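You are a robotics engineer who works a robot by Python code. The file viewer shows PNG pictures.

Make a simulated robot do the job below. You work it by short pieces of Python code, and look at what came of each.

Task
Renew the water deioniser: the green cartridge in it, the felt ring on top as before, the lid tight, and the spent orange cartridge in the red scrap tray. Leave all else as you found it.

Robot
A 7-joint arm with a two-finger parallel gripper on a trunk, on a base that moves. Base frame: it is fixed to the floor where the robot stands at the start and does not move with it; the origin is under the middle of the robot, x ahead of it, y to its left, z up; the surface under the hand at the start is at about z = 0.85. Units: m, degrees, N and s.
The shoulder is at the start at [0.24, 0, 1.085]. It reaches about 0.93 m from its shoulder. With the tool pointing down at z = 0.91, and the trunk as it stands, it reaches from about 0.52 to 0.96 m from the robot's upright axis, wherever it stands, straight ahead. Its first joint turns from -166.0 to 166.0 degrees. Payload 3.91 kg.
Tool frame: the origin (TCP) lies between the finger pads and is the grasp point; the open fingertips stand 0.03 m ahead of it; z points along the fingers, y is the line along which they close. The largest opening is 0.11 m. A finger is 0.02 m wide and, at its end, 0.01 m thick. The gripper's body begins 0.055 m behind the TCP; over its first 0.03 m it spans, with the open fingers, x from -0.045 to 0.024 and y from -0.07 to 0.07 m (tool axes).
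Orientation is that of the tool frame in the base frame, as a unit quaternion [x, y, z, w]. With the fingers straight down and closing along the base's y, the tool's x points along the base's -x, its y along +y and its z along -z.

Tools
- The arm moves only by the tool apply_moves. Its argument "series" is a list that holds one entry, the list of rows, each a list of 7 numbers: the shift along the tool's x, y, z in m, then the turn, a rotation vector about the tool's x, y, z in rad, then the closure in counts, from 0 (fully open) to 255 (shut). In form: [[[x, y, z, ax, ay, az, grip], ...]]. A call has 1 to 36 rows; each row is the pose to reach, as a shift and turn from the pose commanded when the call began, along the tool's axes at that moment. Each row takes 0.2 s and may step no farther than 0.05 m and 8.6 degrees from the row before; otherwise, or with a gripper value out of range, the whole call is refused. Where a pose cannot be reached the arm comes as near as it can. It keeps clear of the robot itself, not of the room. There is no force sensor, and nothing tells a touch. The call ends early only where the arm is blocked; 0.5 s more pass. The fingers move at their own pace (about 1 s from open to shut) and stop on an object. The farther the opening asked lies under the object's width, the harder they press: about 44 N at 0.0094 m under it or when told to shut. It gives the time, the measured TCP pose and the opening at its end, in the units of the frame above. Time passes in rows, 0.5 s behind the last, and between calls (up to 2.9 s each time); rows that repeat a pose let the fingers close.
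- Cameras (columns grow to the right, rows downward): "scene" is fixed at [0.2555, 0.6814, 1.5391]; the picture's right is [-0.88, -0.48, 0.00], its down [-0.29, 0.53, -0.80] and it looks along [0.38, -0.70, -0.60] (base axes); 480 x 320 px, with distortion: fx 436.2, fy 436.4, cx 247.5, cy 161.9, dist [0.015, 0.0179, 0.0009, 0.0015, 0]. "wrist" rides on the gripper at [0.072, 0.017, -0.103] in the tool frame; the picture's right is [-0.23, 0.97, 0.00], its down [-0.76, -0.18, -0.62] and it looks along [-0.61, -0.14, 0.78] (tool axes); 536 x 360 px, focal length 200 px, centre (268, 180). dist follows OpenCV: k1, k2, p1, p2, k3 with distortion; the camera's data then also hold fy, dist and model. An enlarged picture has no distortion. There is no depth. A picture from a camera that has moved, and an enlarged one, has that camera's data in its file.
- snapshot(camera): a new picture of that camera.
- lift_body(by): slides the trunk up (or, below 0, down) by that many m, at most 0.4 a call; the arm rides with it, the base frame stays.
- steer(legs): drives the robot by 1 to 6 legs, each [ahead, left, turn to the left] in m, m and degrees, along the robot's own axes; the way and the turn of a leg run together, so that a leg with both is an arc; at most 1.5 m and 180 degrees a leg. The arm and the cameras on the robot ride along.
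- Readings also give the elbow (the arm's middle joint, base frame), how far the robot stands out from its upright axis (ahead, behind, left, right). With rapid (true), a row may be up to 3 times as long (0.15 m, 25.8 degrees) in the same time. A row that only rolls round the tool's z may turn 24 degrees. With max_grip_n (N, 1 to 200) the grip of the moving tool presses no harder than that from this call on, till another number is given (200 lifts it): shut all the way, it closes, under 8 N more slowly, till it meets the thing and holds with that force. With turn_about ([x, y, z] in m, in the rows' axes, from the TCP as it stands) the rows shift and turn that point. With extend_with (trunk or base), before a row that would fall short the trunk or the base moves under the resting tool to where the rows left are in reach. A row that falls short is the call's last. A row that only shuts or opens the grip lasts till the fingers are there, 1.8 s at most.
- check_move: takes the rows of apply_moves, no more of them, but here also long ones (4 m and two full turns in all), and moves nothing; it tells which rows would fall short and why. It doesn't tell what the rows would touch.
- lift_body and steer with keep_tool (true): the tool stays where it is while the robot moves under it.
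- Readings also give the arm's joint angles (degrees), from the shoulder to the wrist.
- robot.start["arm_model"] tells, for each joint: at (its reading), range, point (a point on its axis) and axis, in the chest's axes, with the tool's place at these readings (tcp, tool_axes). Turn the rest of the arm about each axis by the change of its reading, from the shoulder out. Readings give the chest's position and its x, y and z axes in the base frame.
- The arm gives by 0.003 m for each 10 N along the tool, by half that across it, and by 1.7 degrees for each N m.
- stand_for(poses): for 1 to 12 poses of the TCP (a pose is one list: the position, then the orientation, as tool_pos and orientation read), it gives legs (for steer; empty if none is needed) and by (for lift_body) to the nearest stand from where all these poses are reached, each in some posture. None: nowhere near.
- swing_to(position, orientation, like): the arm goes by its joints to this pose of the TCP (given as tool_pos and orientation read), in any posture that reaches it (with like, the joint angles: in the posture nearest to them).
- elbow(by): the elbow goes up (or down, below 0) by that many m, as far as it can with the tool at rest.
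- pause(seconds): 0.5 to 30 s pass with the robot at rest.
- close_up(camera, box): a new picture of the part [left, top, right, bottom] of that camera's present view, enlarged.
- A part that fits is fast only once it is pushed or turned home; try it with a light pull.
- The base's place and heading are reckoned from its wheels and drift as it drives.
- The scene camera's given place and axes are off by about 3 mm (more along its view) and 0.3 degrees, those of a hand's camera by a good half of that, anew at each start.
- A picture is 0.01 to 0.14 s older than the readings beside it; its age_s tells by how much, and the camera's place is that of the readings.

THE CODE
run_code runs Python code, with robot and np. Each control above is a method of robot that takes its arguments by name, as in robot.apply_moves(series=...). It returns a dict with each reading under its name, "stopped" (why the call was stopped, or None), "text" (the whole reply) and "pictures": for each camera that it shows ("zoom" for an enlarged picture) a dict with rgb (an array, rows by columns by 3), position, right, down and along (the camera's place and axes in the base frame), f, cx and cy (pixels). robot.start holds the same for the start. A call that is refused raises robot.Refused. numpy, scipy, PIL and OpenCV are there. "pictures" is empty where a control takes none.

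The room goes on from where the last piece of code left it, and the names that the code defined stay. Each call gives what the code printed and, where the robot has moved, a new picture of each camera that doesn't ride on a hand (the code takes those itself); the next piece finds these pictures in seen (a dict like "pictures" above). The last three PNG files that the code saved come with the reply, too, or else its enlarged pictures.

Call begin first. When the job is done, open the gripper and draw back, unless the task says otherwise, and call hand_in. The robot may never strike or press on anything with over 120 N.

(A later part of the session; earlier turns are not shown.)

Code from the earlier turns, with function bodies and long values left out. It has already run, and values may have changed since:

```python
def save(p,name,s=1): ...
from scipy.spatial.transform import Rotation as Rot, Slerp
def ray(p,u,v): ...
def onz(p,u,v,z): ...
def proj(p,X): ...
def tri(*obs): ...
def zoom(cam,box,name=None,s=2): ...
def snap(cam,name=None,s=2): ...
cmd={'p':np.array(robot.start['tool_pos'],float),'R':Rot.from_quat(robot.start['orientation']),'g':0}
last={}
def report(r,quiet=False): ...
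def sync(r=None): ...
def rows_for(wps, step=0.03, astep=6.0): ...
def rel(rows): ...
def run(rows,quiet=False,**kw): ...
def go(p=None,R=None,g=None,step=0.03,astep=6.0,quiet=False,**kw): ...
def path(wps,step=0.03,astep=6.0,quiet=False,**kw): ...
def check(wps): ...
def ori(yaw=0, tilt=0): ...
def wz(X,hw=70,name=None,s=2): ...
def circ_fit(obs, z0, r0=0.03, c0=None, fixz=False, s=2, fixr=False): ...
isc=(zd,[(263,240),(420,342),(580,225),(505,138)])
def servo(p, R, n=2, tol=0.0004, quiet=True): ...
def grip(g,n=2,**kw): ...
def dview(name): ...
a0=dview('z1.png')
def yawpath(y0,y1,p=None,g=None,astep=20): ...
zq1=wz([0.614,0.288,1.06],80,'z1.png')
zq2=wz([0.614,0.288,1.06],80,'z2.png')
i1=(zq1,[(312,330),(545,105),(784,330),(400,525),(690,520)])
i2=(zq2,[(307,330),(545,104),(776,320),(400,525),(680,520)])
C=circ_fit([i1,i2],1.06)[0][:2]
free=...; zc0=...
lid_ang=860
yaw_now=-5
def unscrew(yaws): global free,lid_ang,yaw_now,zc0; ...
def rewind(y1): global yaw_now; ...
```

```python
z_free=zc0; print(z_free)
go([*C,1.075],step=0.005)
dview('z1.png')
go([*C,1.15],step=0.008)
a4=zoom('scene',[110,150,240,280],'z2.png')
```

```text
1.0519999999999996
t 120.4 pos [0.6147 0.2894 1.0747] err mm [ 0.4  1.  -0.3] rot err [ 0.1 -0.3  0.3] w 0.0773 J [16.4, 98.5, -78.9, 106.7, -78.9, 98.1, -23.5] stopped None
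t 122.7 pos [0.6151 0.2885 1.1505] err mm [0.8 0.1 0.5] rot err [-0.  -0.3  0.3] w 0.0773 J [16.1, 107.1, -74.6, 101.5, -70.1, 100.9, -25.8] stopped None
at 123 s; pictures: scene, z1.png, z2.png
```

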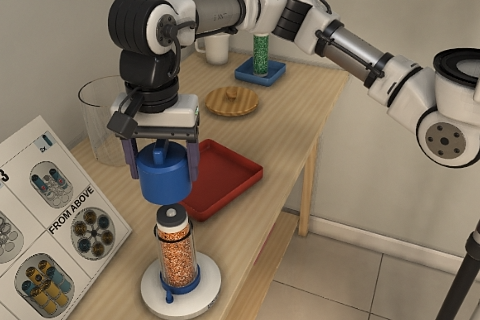

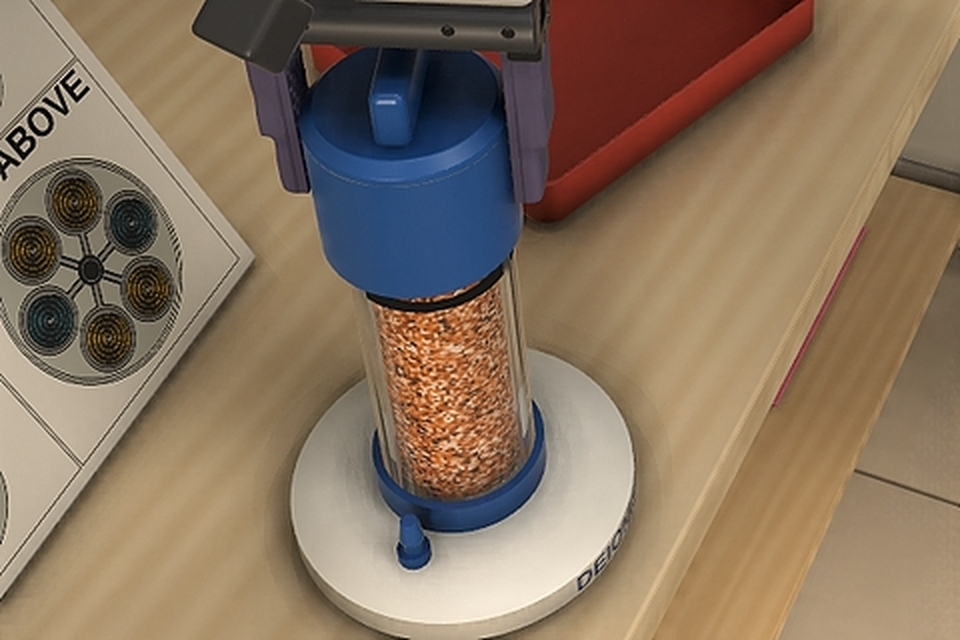

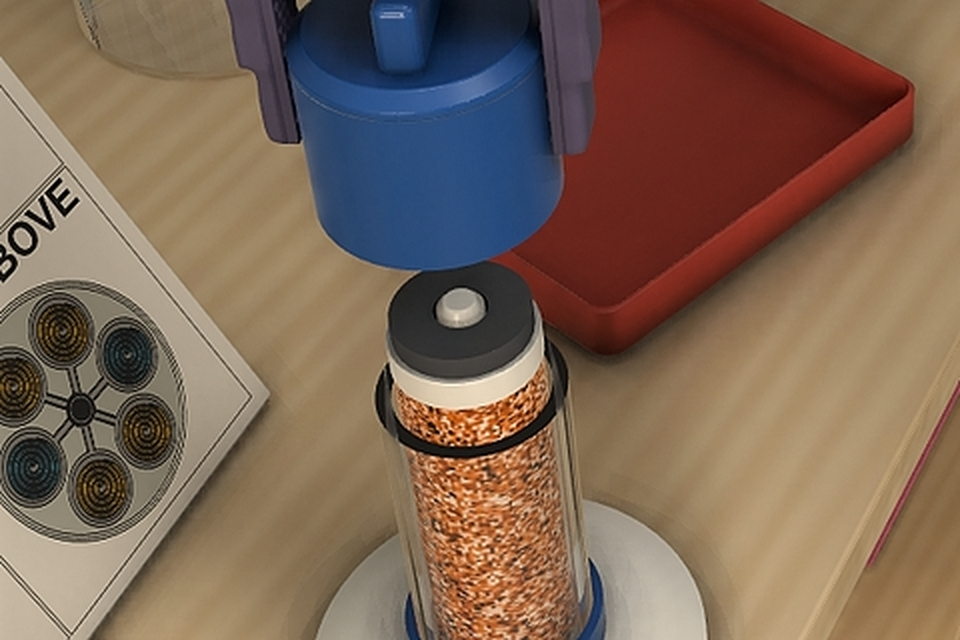

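```python
def z_on_cyl(p,u,v,c,r,s=2):
    o,d=ray(p,u/s,v/s); a=d[0]**2+d[1]**2; oc=o[:2]-c; b=2*oc@d[:2]; cc=oc@oc-r*r
    t=(-b-np.sqrt(b*b-4*a*cc))/(2*a); return (o+t*d)[2]
def dia_at(p,u0,u1,X,s=2):
    return abs(u1-u0)/s/p['f']*np.dot(np.array(X)-p['position'],p['along'])
Cs0=circ_fit([isc],1.0555,fixz=True)[0][:2]; print('scene centre of lid at start',Cs0)
print('lid bottom z at start',z_on_cyl(a0,440,347,Cs0,0.0395),'chamfer',z_on_cyl(a0,430,241,Cs0,0.0395))
Cs=Cs0+[0.0027,0.0023]
print('ring top',circ_fit([(a4,[(388,312),(460,262),(533,305),(462,360)])],1.04,fixz=True), circ_fit([(a4,[(388,312),(460,262),(533,305),(462,360)])],1.03,fixz=True))
for n,u,v,r in [('ring top',462,360,.024),('ring bot',464,378,.024),('cap top',465,382,.0255),('cap bot',468,408,.0255),('housing rim',470,452,.032)]:
    print(n,z_on_cyl(a4,u,v,Cs,r))
print('cap dia',dia_at(a4,386,543,[*Cs,1.02]),'housing',dia_at(a4,375,568,[*Cs,1.0]),'ring',dia_at(a4,388,533,[*Cs,1.03]),'hole',dia_at(a4,433,488,[*Cs,1.03]))
print('base disc',circ_fit([(a0,[(299,495),(643,465),(545,347),(450,620)])],0.87,fixz=True))
print('base top/bottom',z_on_cyl(a0,540,605,Cs0,0.075),z_on_cyl(a0,545,624,Cs0,0.075))
q=[0,1,0,0]
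r=robot.stand_for(poses=[[0.614,0.288,1.03,*q],[0.614,0.288,1.22,*q],[0.885,-0.57,1.02,*q],[0.885,-0.57,1.12,*q],[0.67,-0.22,0.90,*q]]); print(r['text'])
```

```text
scene centre of lid at start [0.6118 0.2821]
lid bottom z at start 0.9911489840754363 chamfer 1.048179088241032
ring top (array([0.6148, 0.2841, 1.04  , 0.0238]), 0.15) (array([0.622 , 0.2761, 1.0336, 0.0243]), 0.16)
ring top 1.0406755110537595
ring bot 1.0324744178835128
cap top 1.0321048090232434
cap bot 1.0200429469154924
housing rim 1.0061117372358996
cap dia 0.05311885169588735 housing 0.06638143478207112 ring 0.04865218691321035 hole 0.018454277794665994
base disc (array([0.6091, 0.2837, 1.4028, 0.0746]), 0.0)
base top/bottom 0.8630337210855095 0.8486908367151248
legs: [[0.15, -0.225, 0.0]]
by: 0.0
at 123 s; pictures: scene
```

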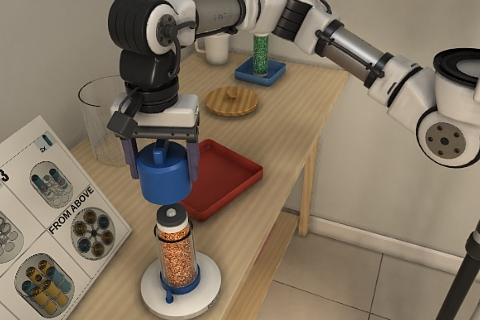

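```python
LID=np.array([0.70,-0.34])
wps=[([*C,1.17],ori(-65),255),([0.64,0.0,1.15],ori(-65),255),([*LID,1.05],ori(-65),255),([*LID,0.925],ori(-65),255)]
r=check(wps)
if 'every row' in r['text']:
    path(wps,step=0.025)
    snap('wrist','w.png'); zoom('scene',[215,60,335,160],'z1.png')
```

```text
every row is in reach
t 129.8 pos [ 0.7045 -0.3379  0.925 ] err mm [4.5 2.1 0. ] rot err [ 0.1 -0.3  0.3] w 0.0773 J [79.3, 87.9, -91.8, 86.2, -92.1, 87.8, -108.4] stopped None
at 130 s; pictures: scene, w.png, z1.png
```

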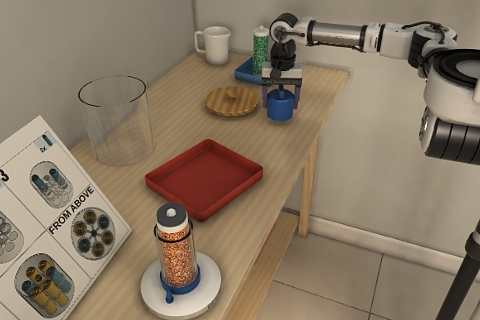

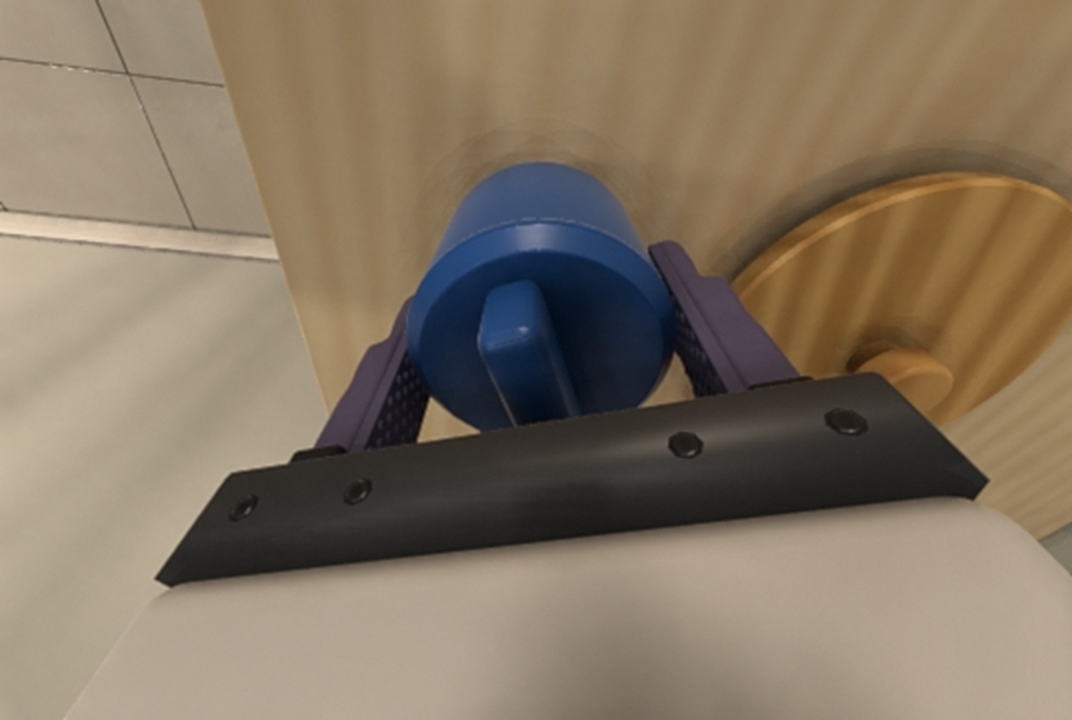

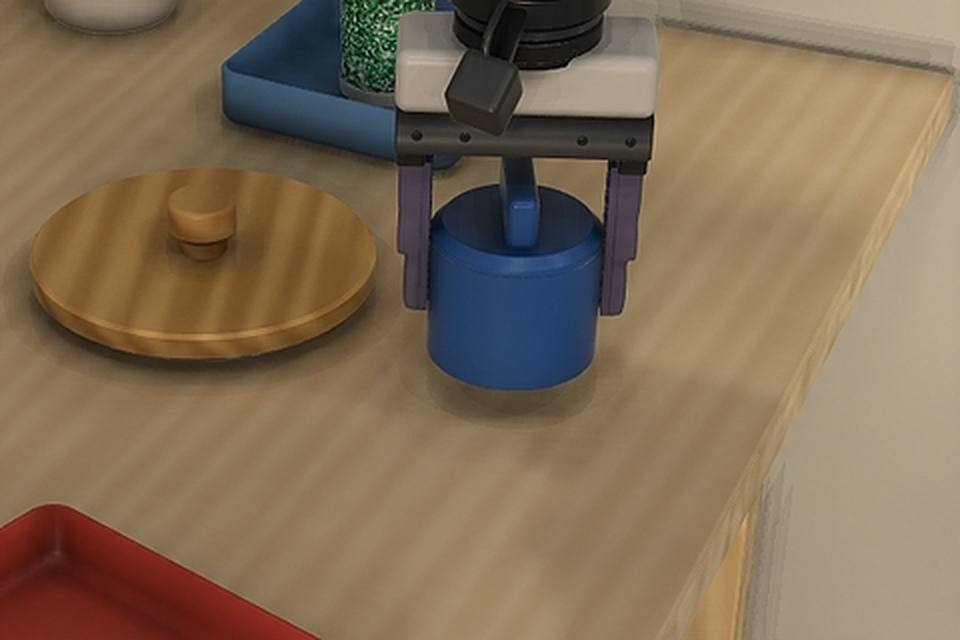

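```python
LID=np.array([0.68,-0.33])
go([*LID,0.912],step=0.01)
def touch_down(zmin,dz=0.002,thr=0.0018):
    e0=last['tool_pos'][2]-cmd['p'][2]
    while cmd['p'][2]-dz>=zmin-1e-6:
        r=go(cmd['p']-[0,0,dz],quiet=True)
        e=last['tool_pos'][2]-cmd['p'][2]
        print('cmd z %.4f meas %s e %.1f'%(cmd['p'][2],last['tool_pos'],e*1000))
        if r['stopped'] or e-max(e0,-0.001)>thr+0.0007: return True
    return False
touch_down(0.894)
zoom('scene',[235,70,335,150],'z1.png');
```

```text
t 130.9 pos [ 0.6821 -0.3275  0.9121] err mm [2.1 2.5 0.1] rot err [-0.  -0.3  0.3] w 0.0773 J [82.6, 87.0, -93.1, 91.8, -93.2, 86.7, -106.0] stopped None
cmd z 0.9100 meas [0.6816, -0.3287, 0.9099] e -0.1
cmd z 0.9080 meas [0.6836, -0.3297, 0.9086] e 0.6
cmd z 0.9060 meas [0.6826, -0.3283, 0.9083] e 2.3
cmd z 0.9040 meas [0.6838, -0.3299, 0.9045] e 0.5
cmd z 0.9020 meas [0.6827, -0.3293, 0.903] e 1.0
cmd z 0.9000 meas [0.6829, -0.3294, 0.9025] e 2.5
cmd z 0.8980 meas [0.6842, -0.3293, 0.9011] e 3.1
at 135 s; pictures: scene, z1.png
```

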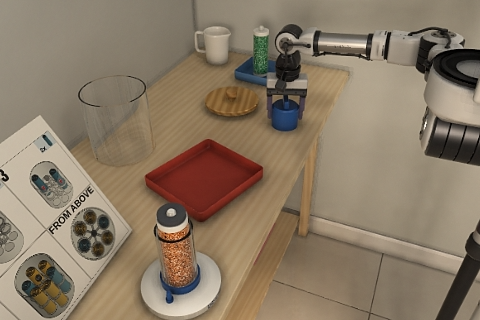

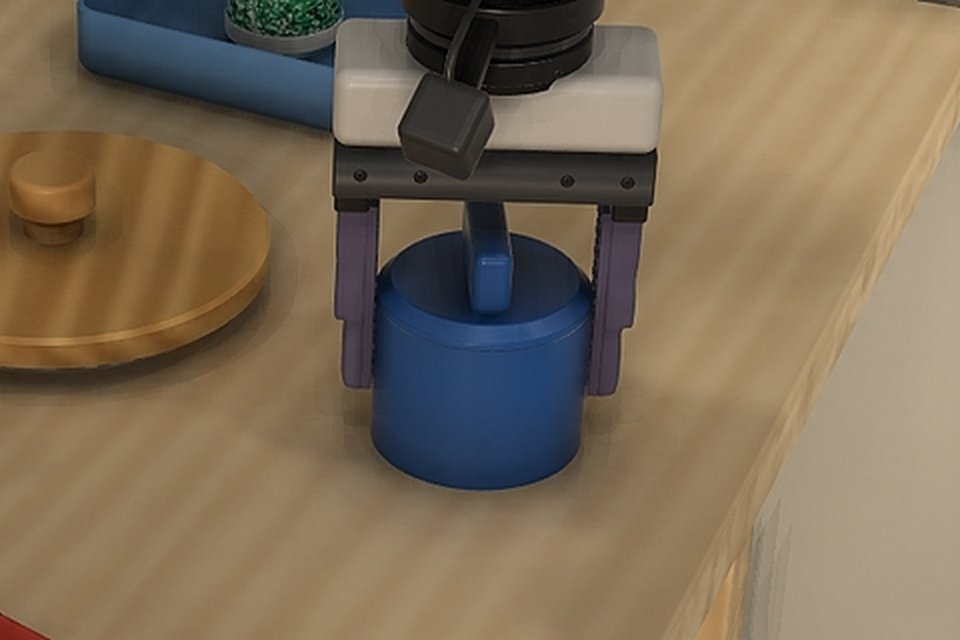

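```python
wl_held=snap('wrist')
go([*LID,0.9005]); grip(0,4)
lid_place=(cmd['p'].copy(),np.array(last['tool_pos']))
path([([*LID,1.05],None,0),([0.62,0.0,1.15],ori(-30),0),([*C,1.12],ori(0),0)],step=0.035)
zr1=wz([*C,1.035],60,'z1.png')
run(yawpath(0,-180,astep=18))
zr2=wz([*C,1.035],60,'z2.png')
go(None,ori(-90),astep=18)
zr3=wz([*C,1.035],60,'z3.png')
```

```text
t 135.2 pos [ 0.6842 -0.3293  0.9011] err mm [4.2 0.7 0.6] rot err [ 0.1 -0.1  0.3] w 0.0773 J [82.2, 86.3, -93.9, 91.0, -93.6, 86.1, -106.4] stopped None
t 136.8 pos [ 0.6843 -0.3287  0.9009] err mm [4.3 1.3 0.4] rot err [ 0.  -0.2  0.3] w 0.11 J [82.3, 86.3, -94.0, 91.0, -93.8, 86.0, -106.3] stopped None
t 142.1 pos [0.613  0.2894 1.1202] err mm [-1.3  1.   0.2] rot err [-0.1 -0.6  0.1] w 0.11 J [17.5, 110.2, -80.5, 103.8, -68.6, 94.1, -91.5] stopped None
t 144.3 pos [0.6153 0.2896 1.1213] err mm [1.  1.2 1.3] rot err [-0.2 -0.3  0.1] w 0.11 J [17.5, 110.2, -80.8, 103.4, -68.3, 93.9, 70.3] stopped None
t 144.9 pos [0.6154 0.2894 1.1215] err mm [1.1 1.  1.5] rot err [-0.1 -0.1 -0.2] w 0.11 J [17.7, 111.3, -81.4, 103.4, -67.5, 93.1, 88.1] stopped None
t 146.4 pos [0.615  0.288  1.1203] err mm [ 0.7 -0.4  0.3] rot err [ 0.  -0.2  0.6] w 0.11 J [16.4, 104.1, -76.6, 103.7, -73.1, 99.2, -0.2] stopped None
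at 146 s; pictures: scene, z1.png, z2.png, z3.png
```

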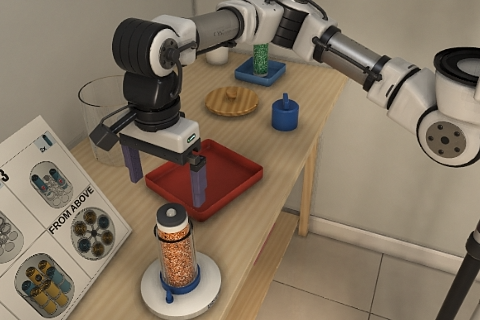

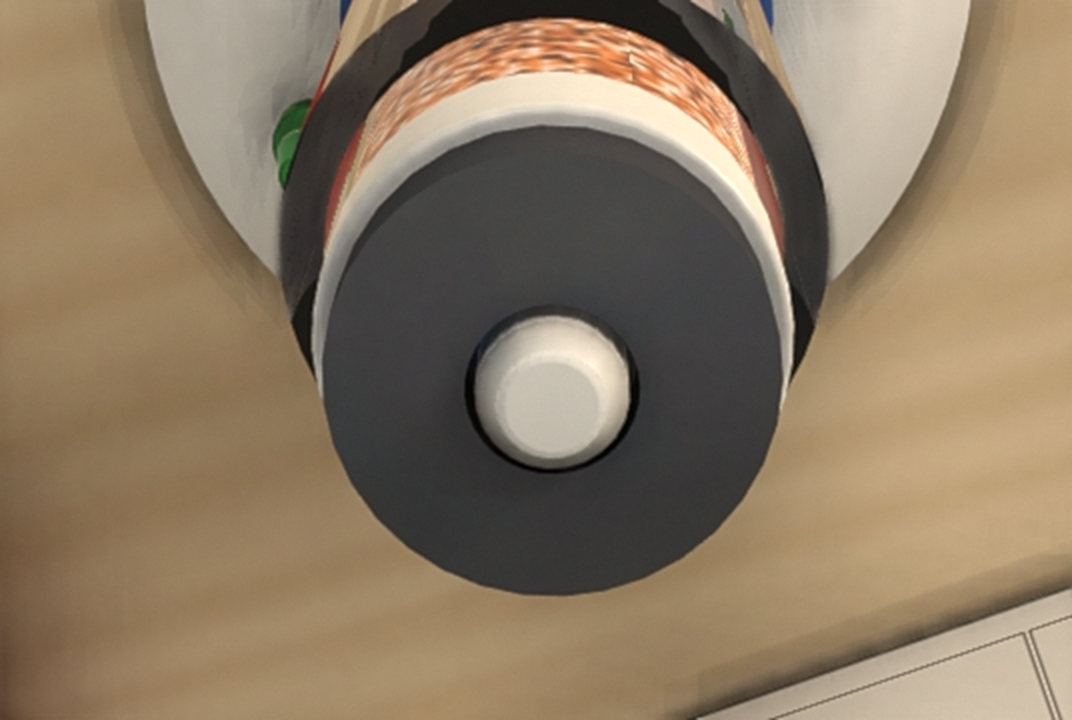

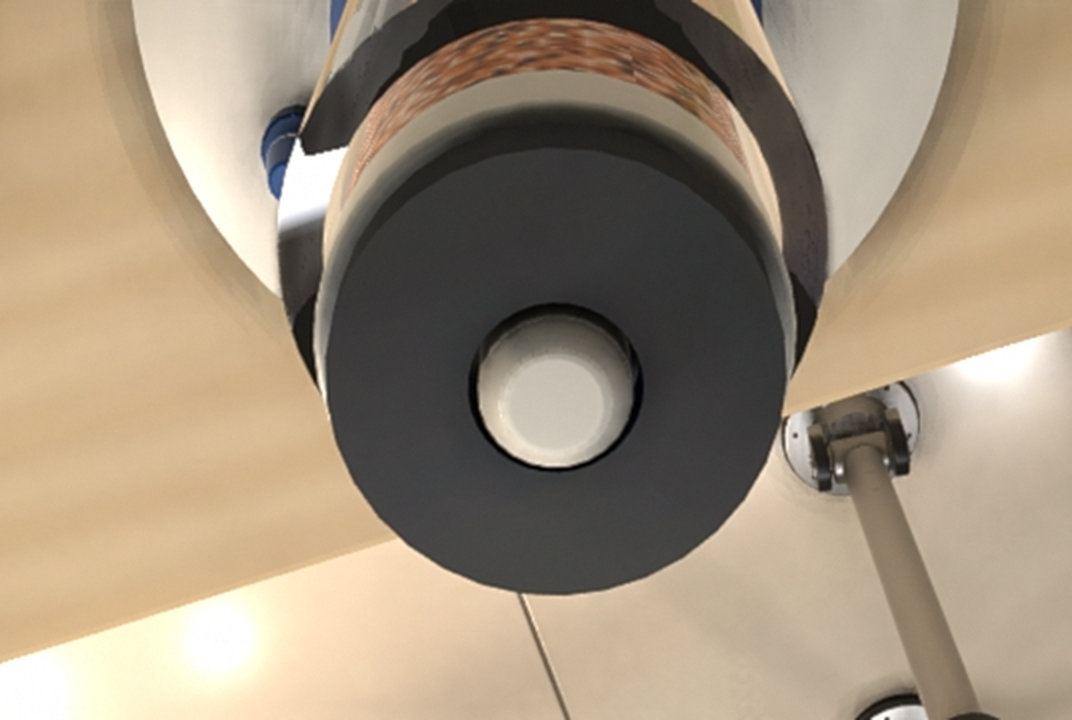

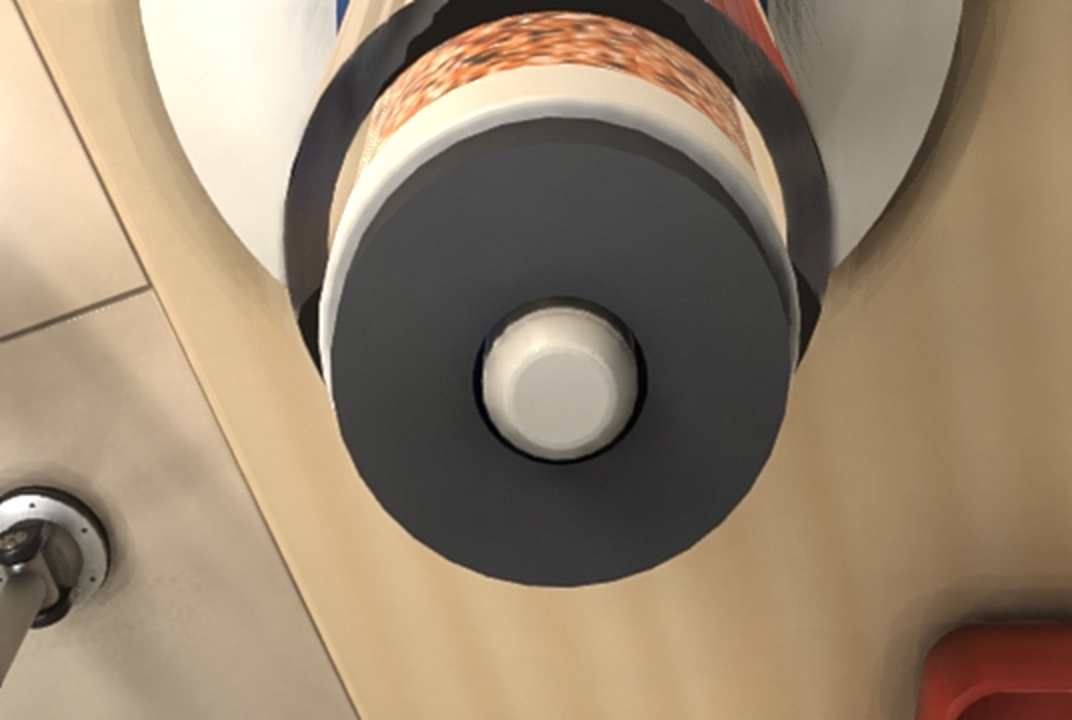

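```python
r1=(zr1,[(323,375),(550,152),(781,375),(550,596)]); r2=(zr2,[(327,375),(555,148),(785,375),(557,595)]); r3=(zr3,[(332,365),(560,142),(790,365),(560,587)])
print('ring',circ_fit([r1,r2,r3],1.04),circ_fit([r1,r2],1.04))
for o in (r1,r2,r3): print(circ_fit([o],1.0405,fixz=True))
h=[(zr1,[(465,388),(552,305),(639,388),(552,473)]),(zr2,[(469,386),(556,303),(643,386),(556,472)]),(zr3,[(473,379),(560,296),(648,379),(560,464)])]
print('hole',circ_fit(h,1.04))
print('nipple',tri((zr1,551/2,408/2),(zr2,556/2,406/2),(zr3,559/2,400/2)))
print('housing rim outer',circ_fit([(zr1,[(280,240),(829,230),(335,75),(770,70)]),(zr2,[(278,240),(827,235),(335,72),(765,72)]),(zr3,[(285,230),(832,225),(340,65),(772,65)])],1.005))
# close the fingers to ~ 60 mm and view the tips
grip(110,4)
zf=zoom('wrist',[200,95,350,195],'z1.png'); print(last['width'])
def tool2w(P):
    return np.array(last['tool_pos'])+Rot.from_quat(last['orientation']).apply(P)
wd=last['width']/2
print(proj(zf,tool2w([[0.01,wd,0.03],[-0.01,wd,0.03],[0.01,-wd,0.03],[-0.01,-wd,0.03]]))*2)
```

```text
ring (array([0.6152, 0.2883, 1.043 , 0.0244]), 1.44) (array([0.6144, 0.2882, 1.0437, 0.0243]), 1.36)
(array([0.6161, 0.2897, 1.0404, 0.0247]), 0.1)
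(array([0.6127, 0.2865, 1.0405, 0.0247]), 0.08)
(array([0.6169, 0.2875, 1.0405, 0.0246]), 0.07)
hole (array([0.6152, 0.2882, 1.043 , 0.0094]), 1.44)
nipple (array([0.6152, 0.2882, 1.0473]), [0.0017, 0.0023, 0.0016])
housing rim outer (array([0.6159, 0.2881, 1.0065, 0.0335]), 1.66)
t 147.9 pos [0.615  0.2878 1.1204] err mm [ 0.7 -0.6  0.4] rot err [ 0.1 -0.2  0.3] w 0.0619 J [16.4, 104.1, -76.6, 103.8, -73.1, 99.2, 0.0] stopped None
0.0619
[[775.4478 233.2522]
 [794.8748 404.2262]
 [187.3023 359.7289]
 [249.5645 511.9988]]
at 148 s; pictures: scene, z1.png
```

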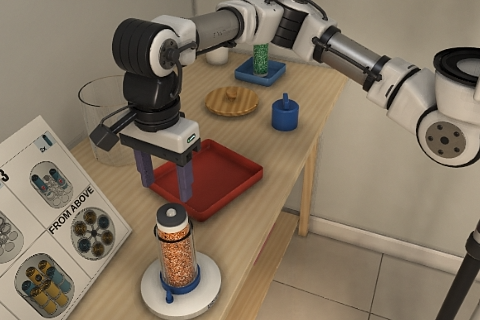

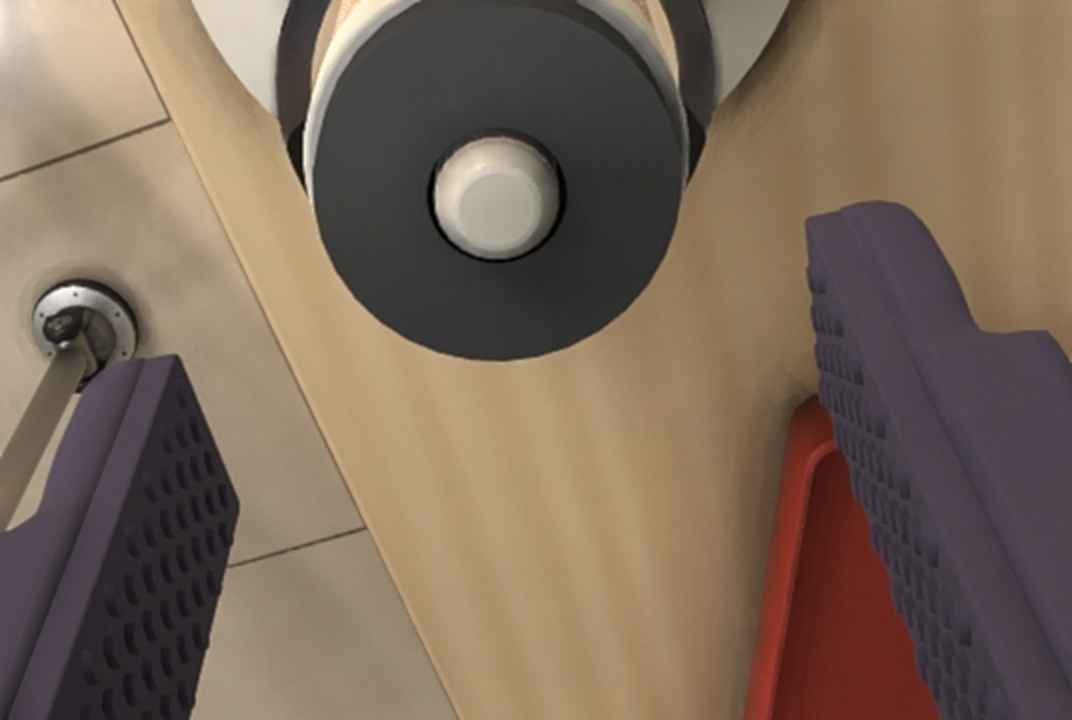

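```python
CR=np.array([0.6145,0.2882])
go([*CR,1.10],ori(-48),g=105)
go([*CR,1.066],step=0.01)
robot.pause(seconds=0.5)
zs=zoom('scene',[135,190,210,240],'z1.png')
zf=zoom('wrist',[200,95,350,195],'z2.png')
print(proj(zs,tool2w([[0.01,0.032,0.03],[0.01,-0.032,0.03]]))*2, proj(zs,[[*CR,1.0415],[*CR,1.033]])*2)
```

```text
t 149.7 pos [0.6138 0.2883 1.0991] err mm [-0.7  0.1 -0.9] rot err [ 0.2 -0.2  0.4] w 0.0655 J [16.5, 102.1, -77.8, 105.0, -75.2, 98.2, -41.4] stopped None
t 150.9 pos [0.6139 0.2907 1.0656] err mm [-0.6  2.5 -0.4] rot err [ 0.1 -0.2 -0. ] w 0.0655 J [16.7, 99.8, -80.9, 106.8, -78.0, 95.7, -40.7] stopped None
[[190.2315 447.3094]
 [698.7712 364.5768]] [[442.9456 304.4331]
 [450.0691 352.3832]]
at 151 s; pictures: scene, z1.png, z2.png
```

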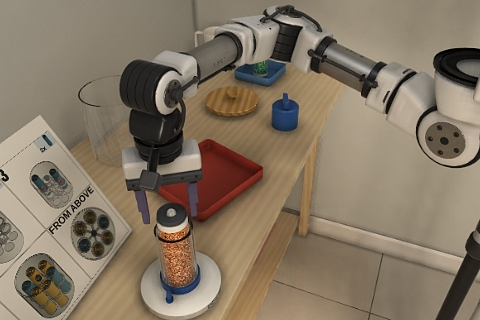

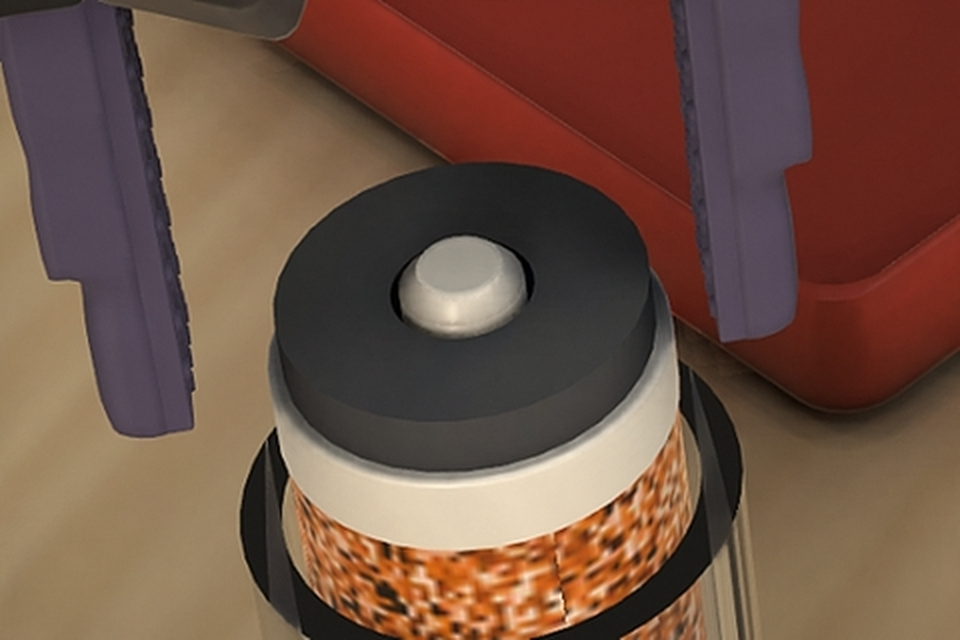

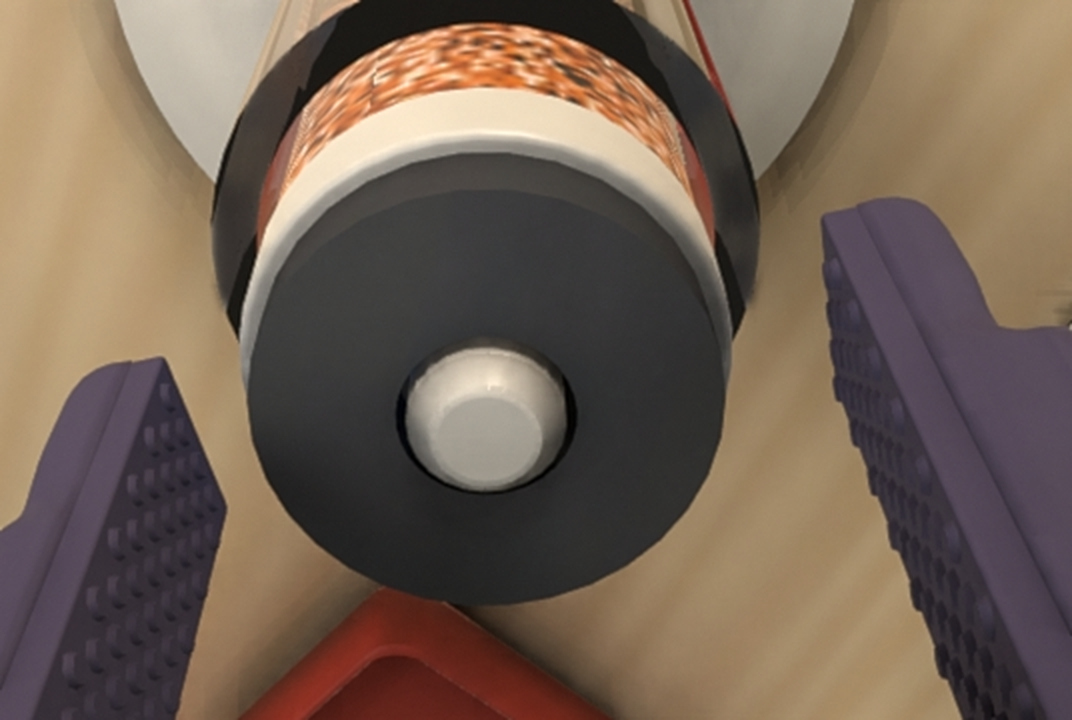

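```python
go(cmd['p']+[0.0008,-0.002,-0.0012])
grip(255,3,max_grip_n=10)
zs=zoom('scene',[135,190,210,240],'z1.png')
zf=zoom('wrist',[200,95,350,195],'z2.png')
```

```text
t 152.0 pos [0.6164 0.2878 1.0646] err mm [ 1.1  1.6 -0.2] rot err [ 0.2 -0.2 -0. ] w 0.0655 J [17.0, 99.7, -80.9, 106.9, -78.2, 95.6, -40.9] stopped None
t 154.1 pos [0.6163 0.2877 1.0645] err mm [ 1.   1.5 -0.3] rot err [ 0.1 -0.2 -0. ] w 0.046 J [17.0, 99.7, -80.9, 106.9, -78.1, 95.6, -40.9] stopped None
at 154 s; pictures: scene, z1.png, z2.png
```

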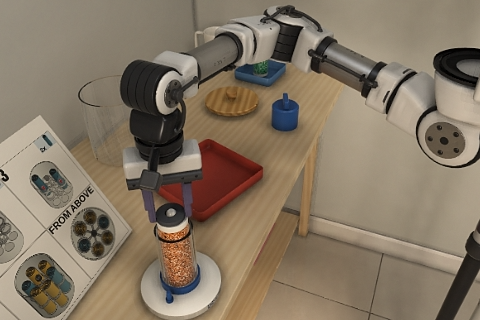

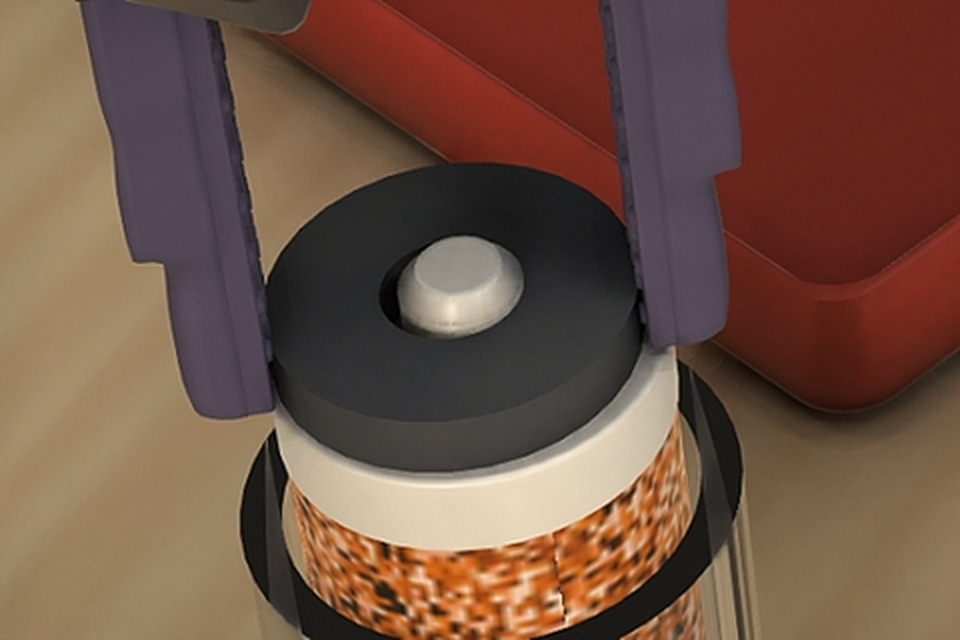

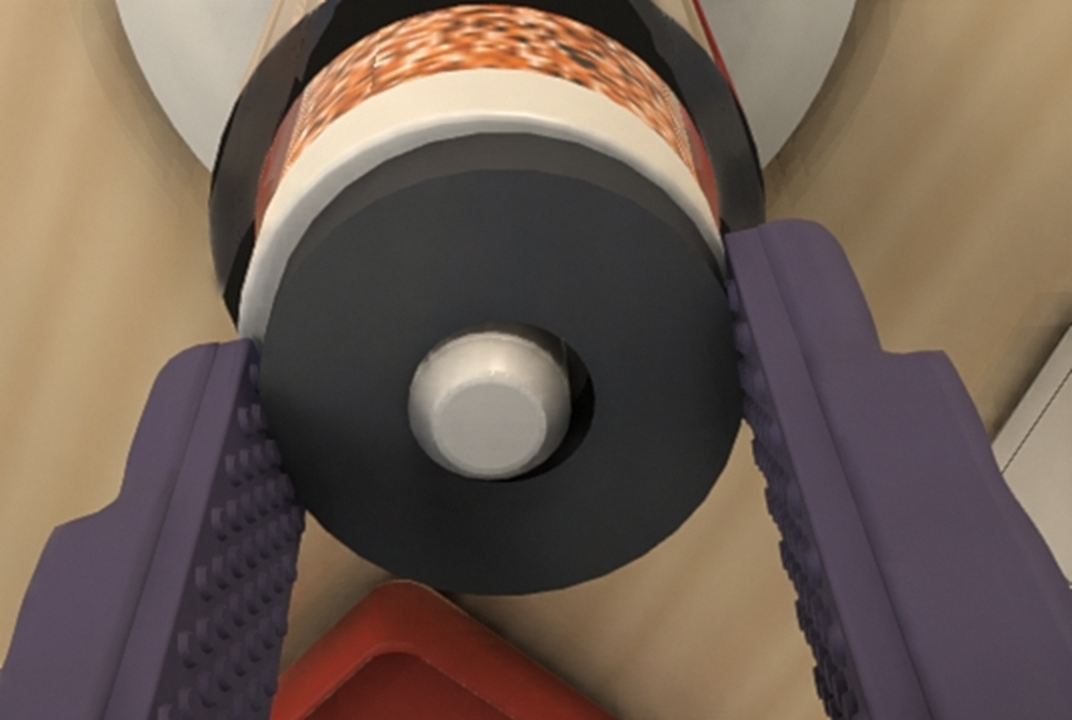

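```python
go(cmd['p']+[-0.0008,-0.0008,0.0])
go(cmd['p']+[0,0,0.016],step=0.003)
go(cmd['p']+[0,0,0.02],step=0.01)
zs=zoom('scene',[130,170,220,240],'z1.png')
zring_held=zoom('wrist',[200,95,350,195],'z2.png')
```

```text
t 154.5 pos [0.6167 0.2879 1.0637] err mm [ 2.2  2.5 -1.1] rot err [ 0.2 -0.2 -0. ] w 0.046 J [17.3, 99.7, -80.9, 107.2, -78.1, 95.6, -40.9] stopped None
t 156.0 pos [0.6156 0.2856 1.0798] err mm [ 1.1  0.2 -1. ] rot err [ 0.2 -0.2 -0. ] w 0.046 J [17.4, 100.8, -79.4, 106.5, -76.6, 96.7, -41.2] stopped None
t 156.9 pos [0.6146 0.2868 1.1017] err mm [0.1 1.4 0.9] rot err [ 0.2 -0.2 -0. ] w 0.046 J [17.0, 102.4, -77.6, 105.3, -74.8, 98.2, -41.4] stopped None
at 157 s; pictures: scene, z1.png, z2.png
```

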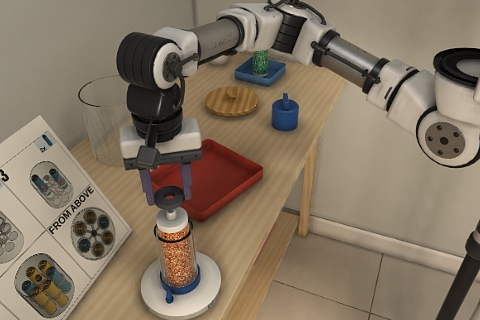

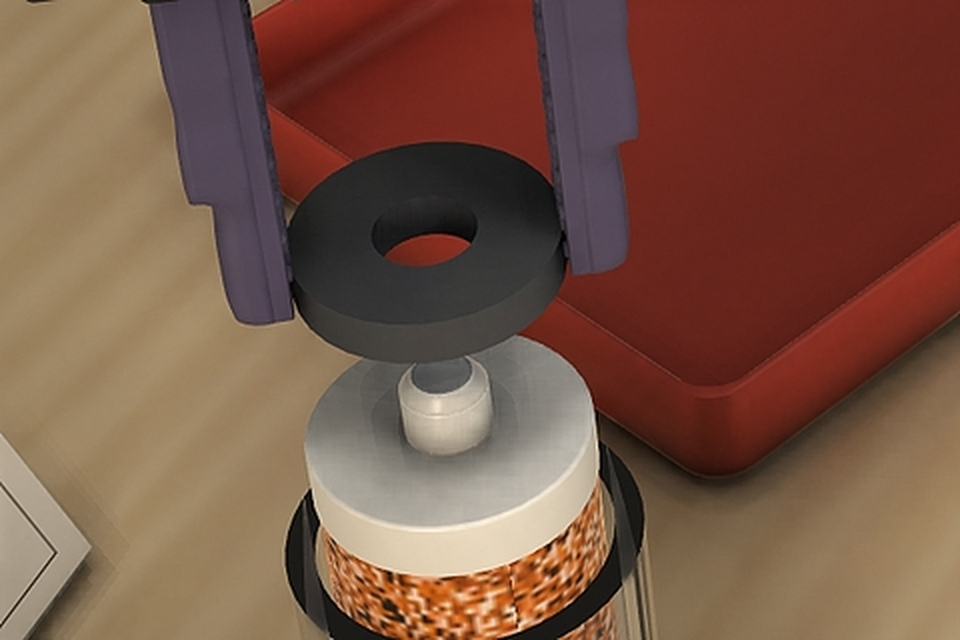

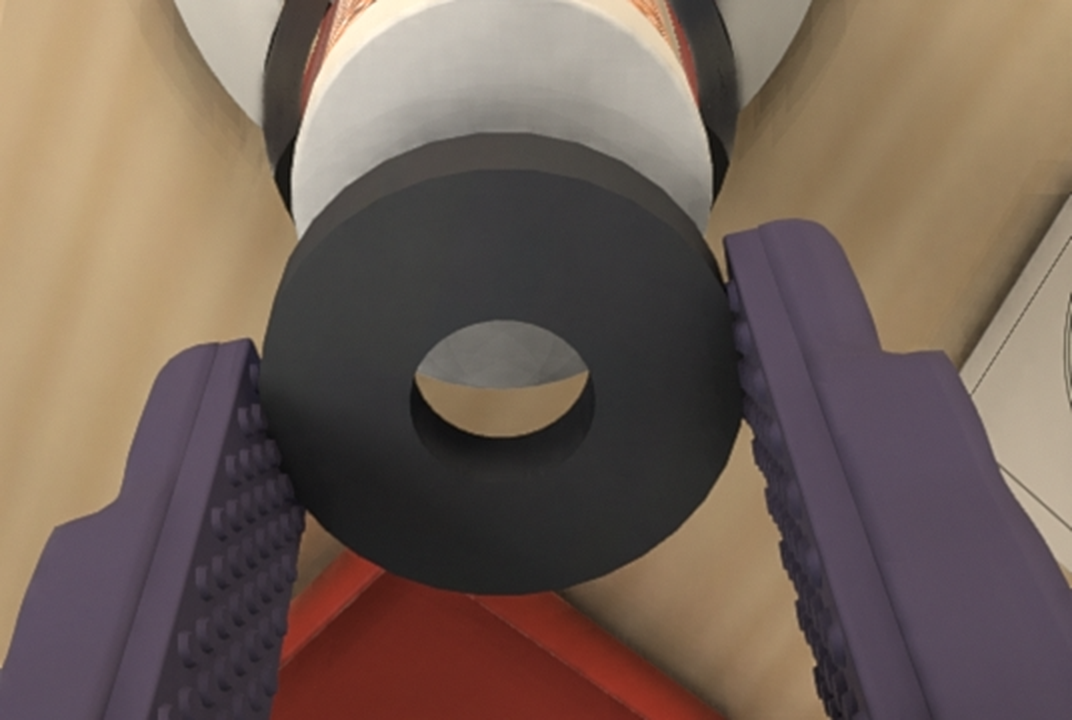

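```python
RING=np.array([0.67,-0.19])
wps=[([0.61,0.27,1.13],None,255),([0.64,0.0,1.10],ori(-80),255),([*RING,1.0],ori(-80),255),([*RING,0.90],ori(-80),255)]
r=check(wps)
if 'every row' in r['text']:
    path(wps,step=0.025)
    go([*RING,0.888],step=0.005)
    touch_down(0.879,dz=0.0015)
    zoom('scene',[235,105,315,165],'z1.png'); zoom('wrist',[200,95,350,195],'z2.png')
```

```text
every row is in reach
t 162.8 pos [ 0.6714 -0.1901  0.9014] err mm [ 1.4 -0.1  1.4] rot err [ 0.  -0.3  0.1] w 0.046 J [78.7, 84.8, -94.2, 109.4, -96.5, 87.5, -69.1] stopped None
t 163.6 pos [ 0.673  -0.1904  0.8893] err mm [ 3.  -0.4  1.3] rot err [ 0.  -0.2 -0. ] w 0.046 J [78.6, 83.0, -95.0, 108.8, -98.4, 87.3, -69.3] stopped None
cmd z 0.8865 meas [0.6726, -0.1886, 0.8874] e 0.9
cmd z 0.8850 meas [0.6722, -0.1894, 0.885] e -0.0
cmd z 0.8835 meas [0.6725, -0.1908, 0.8828] e -0.7
cmd z 0.8820 meas [0.6726, -0.1908, 0.8821] e 0.1
cmd z 0.8805 meas [0.673, -0.1885, 0.8811] e 0.6
cmd z 0.8790 meas [0.6731, -0.1885, 0.8808] e 1.8
at 167 s; pictures: scene, z1.png, z2.png
```

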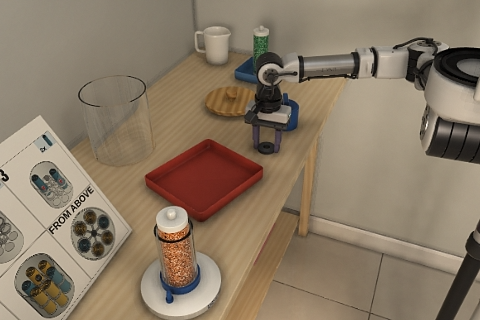

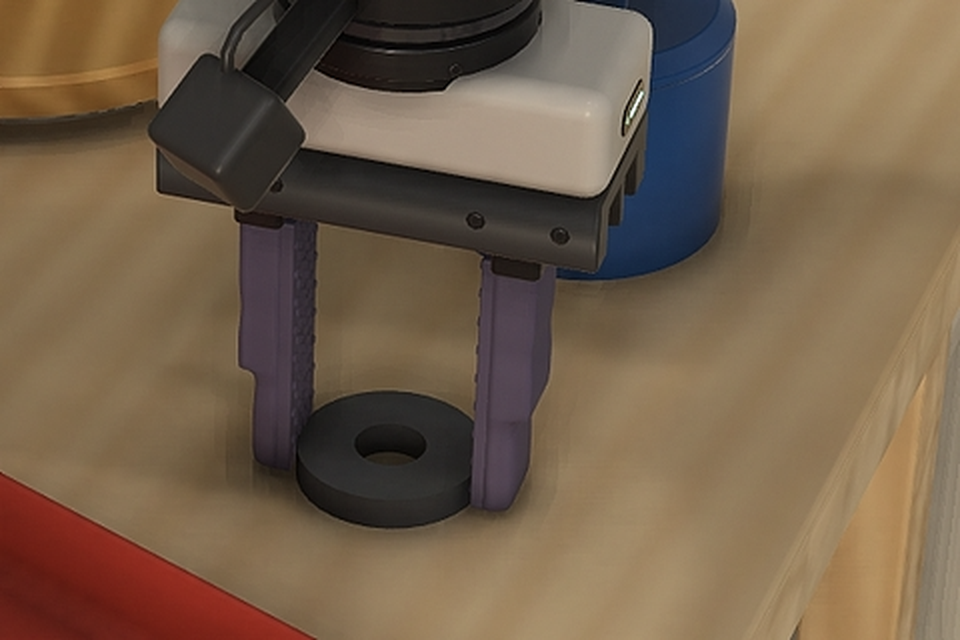

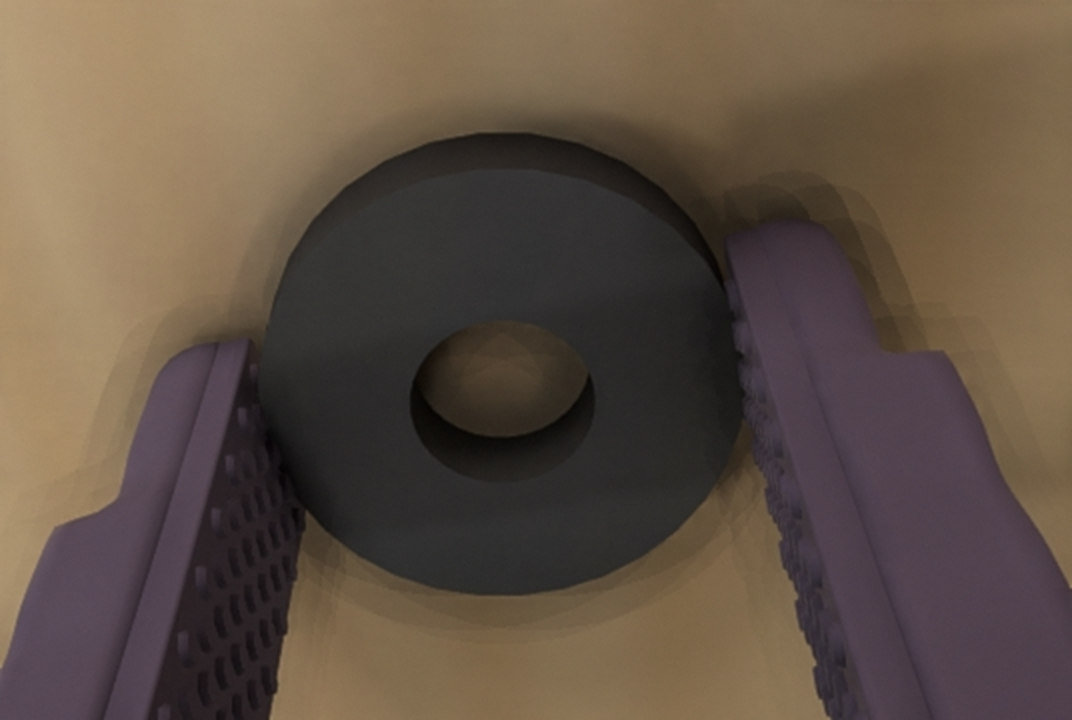

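```python
go([*RING,0.881],quiet=True); grip(100,3)
ring_place=(cmd['p'].copy(),np.array(last['tool_pos']))
path([([*RING,0.92],None,100,0.01),([*RING,1.02],None,100),([0.61,0.05,1.12],ori(-60),80),([*CR,1.11],ori(-48),80)],step=0.035)
CO=np.array([0.6146,0.2872])
go([*CO,1.041],step=0.012)
zs=zoom('scene',[130,180,220,250],'z1.png')
zf=zoom('wrist',[190,95,360,215],'z2.png')
```

```text
t 168.4 pos [ 0.6724 -0.1896  0.8812] err mm [2.4 0.4 0.2] rot err [ 0.  -0.3 -0. ] w 0.0671 J [78.6, 82.6, -95.8, 108.7, -99.0, 86.7, -69.3] stopped None
t 173.4 pos [0.6122 0.2892 1.1109] err mm [-2.3  1.   0.9] rot err [-0.3 -0.4  0.2] w 0.075 J [17.4, 109.2, -81.3, 104.6, -69.5, 93.5, -42.9] stopped None
t 175.0 pos [0.613  0.2877 1.0408] err mm [-1.6  0.5 -0.2] rot err [-0.3 -0.4  0.1] w 0.075 J [17.6, 104.6, -87.6, 108.4, -75.8, 88.0, -41.4] stopped None
at 175 s; pictures: scene, z1.png, z2.png
```

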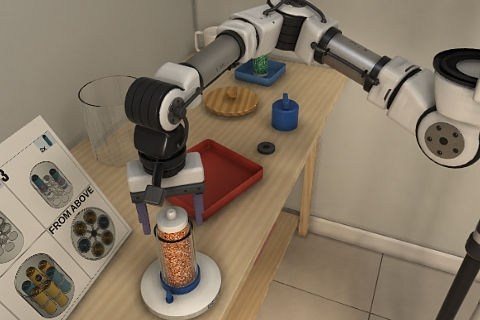

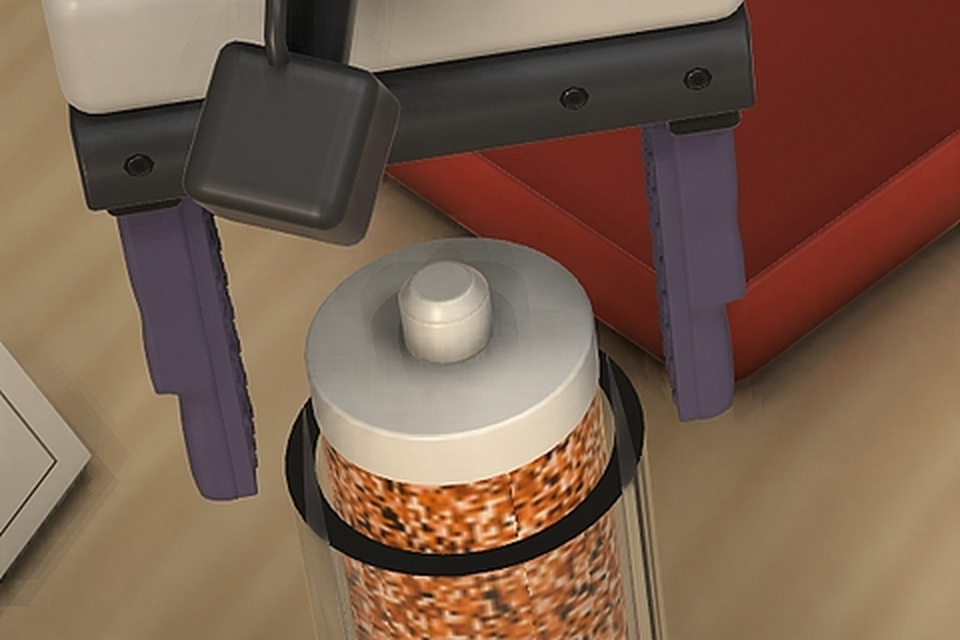

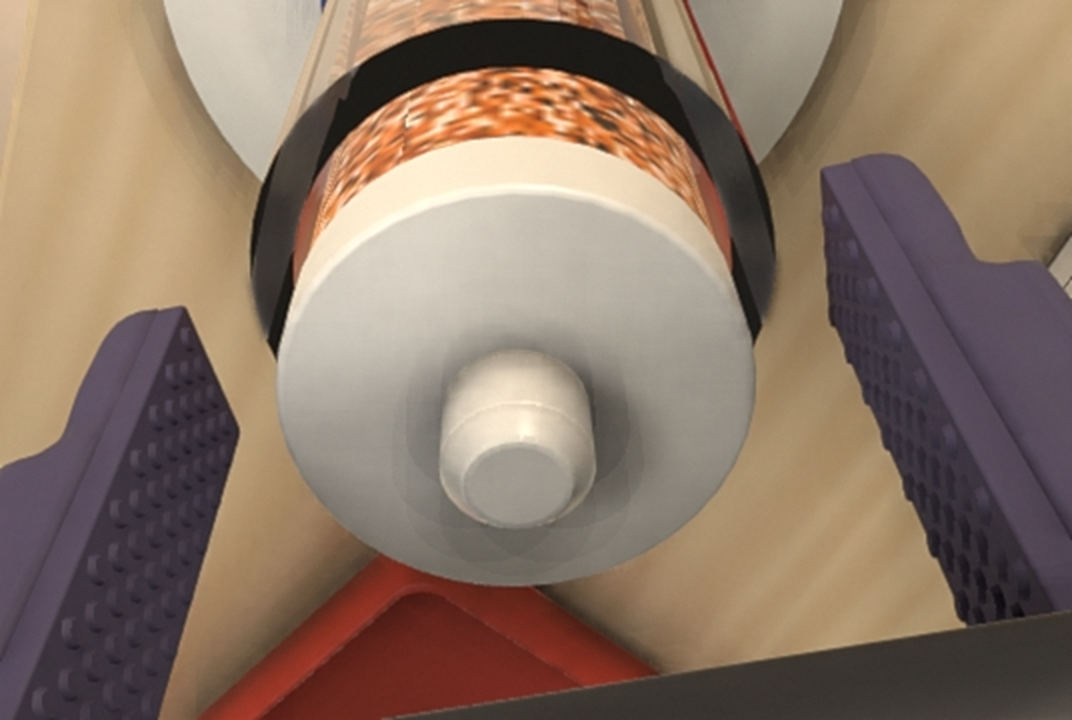

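```python
ref_seated=zs; ref_wrist_seated=zf
ref_foot=zoom('scene',[140,245,220,305],'z3.png')
grip(255,3,max_grip_n=40)
ref_wrist_grip=zoom('wrist',[190,95,360,215]); ref_grip_pose=(np.array(last['tool_pos']),last['orientation'])
b0=dview(None)
for i in range(4):
    go(cmd['p']+[0,0,0.003])
b1=dview('z1.png')
```

```text
t 176.4 pos [0.6131 0.2874 1.0411] err mm [-1.5  0.2  0.1] rot err [-0.1 -0.2  0.2] w 0.0508 J [17.8, 104.4, -87.4, 108.4, -75.7, 87.9, -41.6] stopped None
t 177.1 pos [0.6147 0.2872 1.044 ] err mm [0.1 0.  0. ] rot err [-0.1 -0.2  0.2] w 0.0508 J [17.7, 104.5, -87.3, 108.1, -75.5, 88.0, -41.7] stopped None
t 177.6 pos [0.6138 0.289  1.0457] err mm [-0.8  1.8 -1.3] rot err [-0.1 -0.2  0.2] w 0.0508 J [17.7, 104.7, -87.0, 108.0, -75.3, 88.2, -41.8] stopped None
t 178.1 pos [0.614  0.2876 1.0502] err mm [-0.6  0.4  0.2] rot err [-0.1 -0.2  0.2] w 0.0508 J [17.8, 105.0, -86.6, 107.8, -74.9, 88.5, -41.9] stopped None
t 178.6 pos [0.6154 0.2868 1.0516] err mm [ 0.8 -0.4 -1.4] rot err [-0.1 -0.2  0.2] w 0.0508 J [17.8, 105.1, -86.5, 107.7, -74.7, 88.7, -42.0] stopped None
at 179 s; pictures: scene, z3.png, z1.png
```

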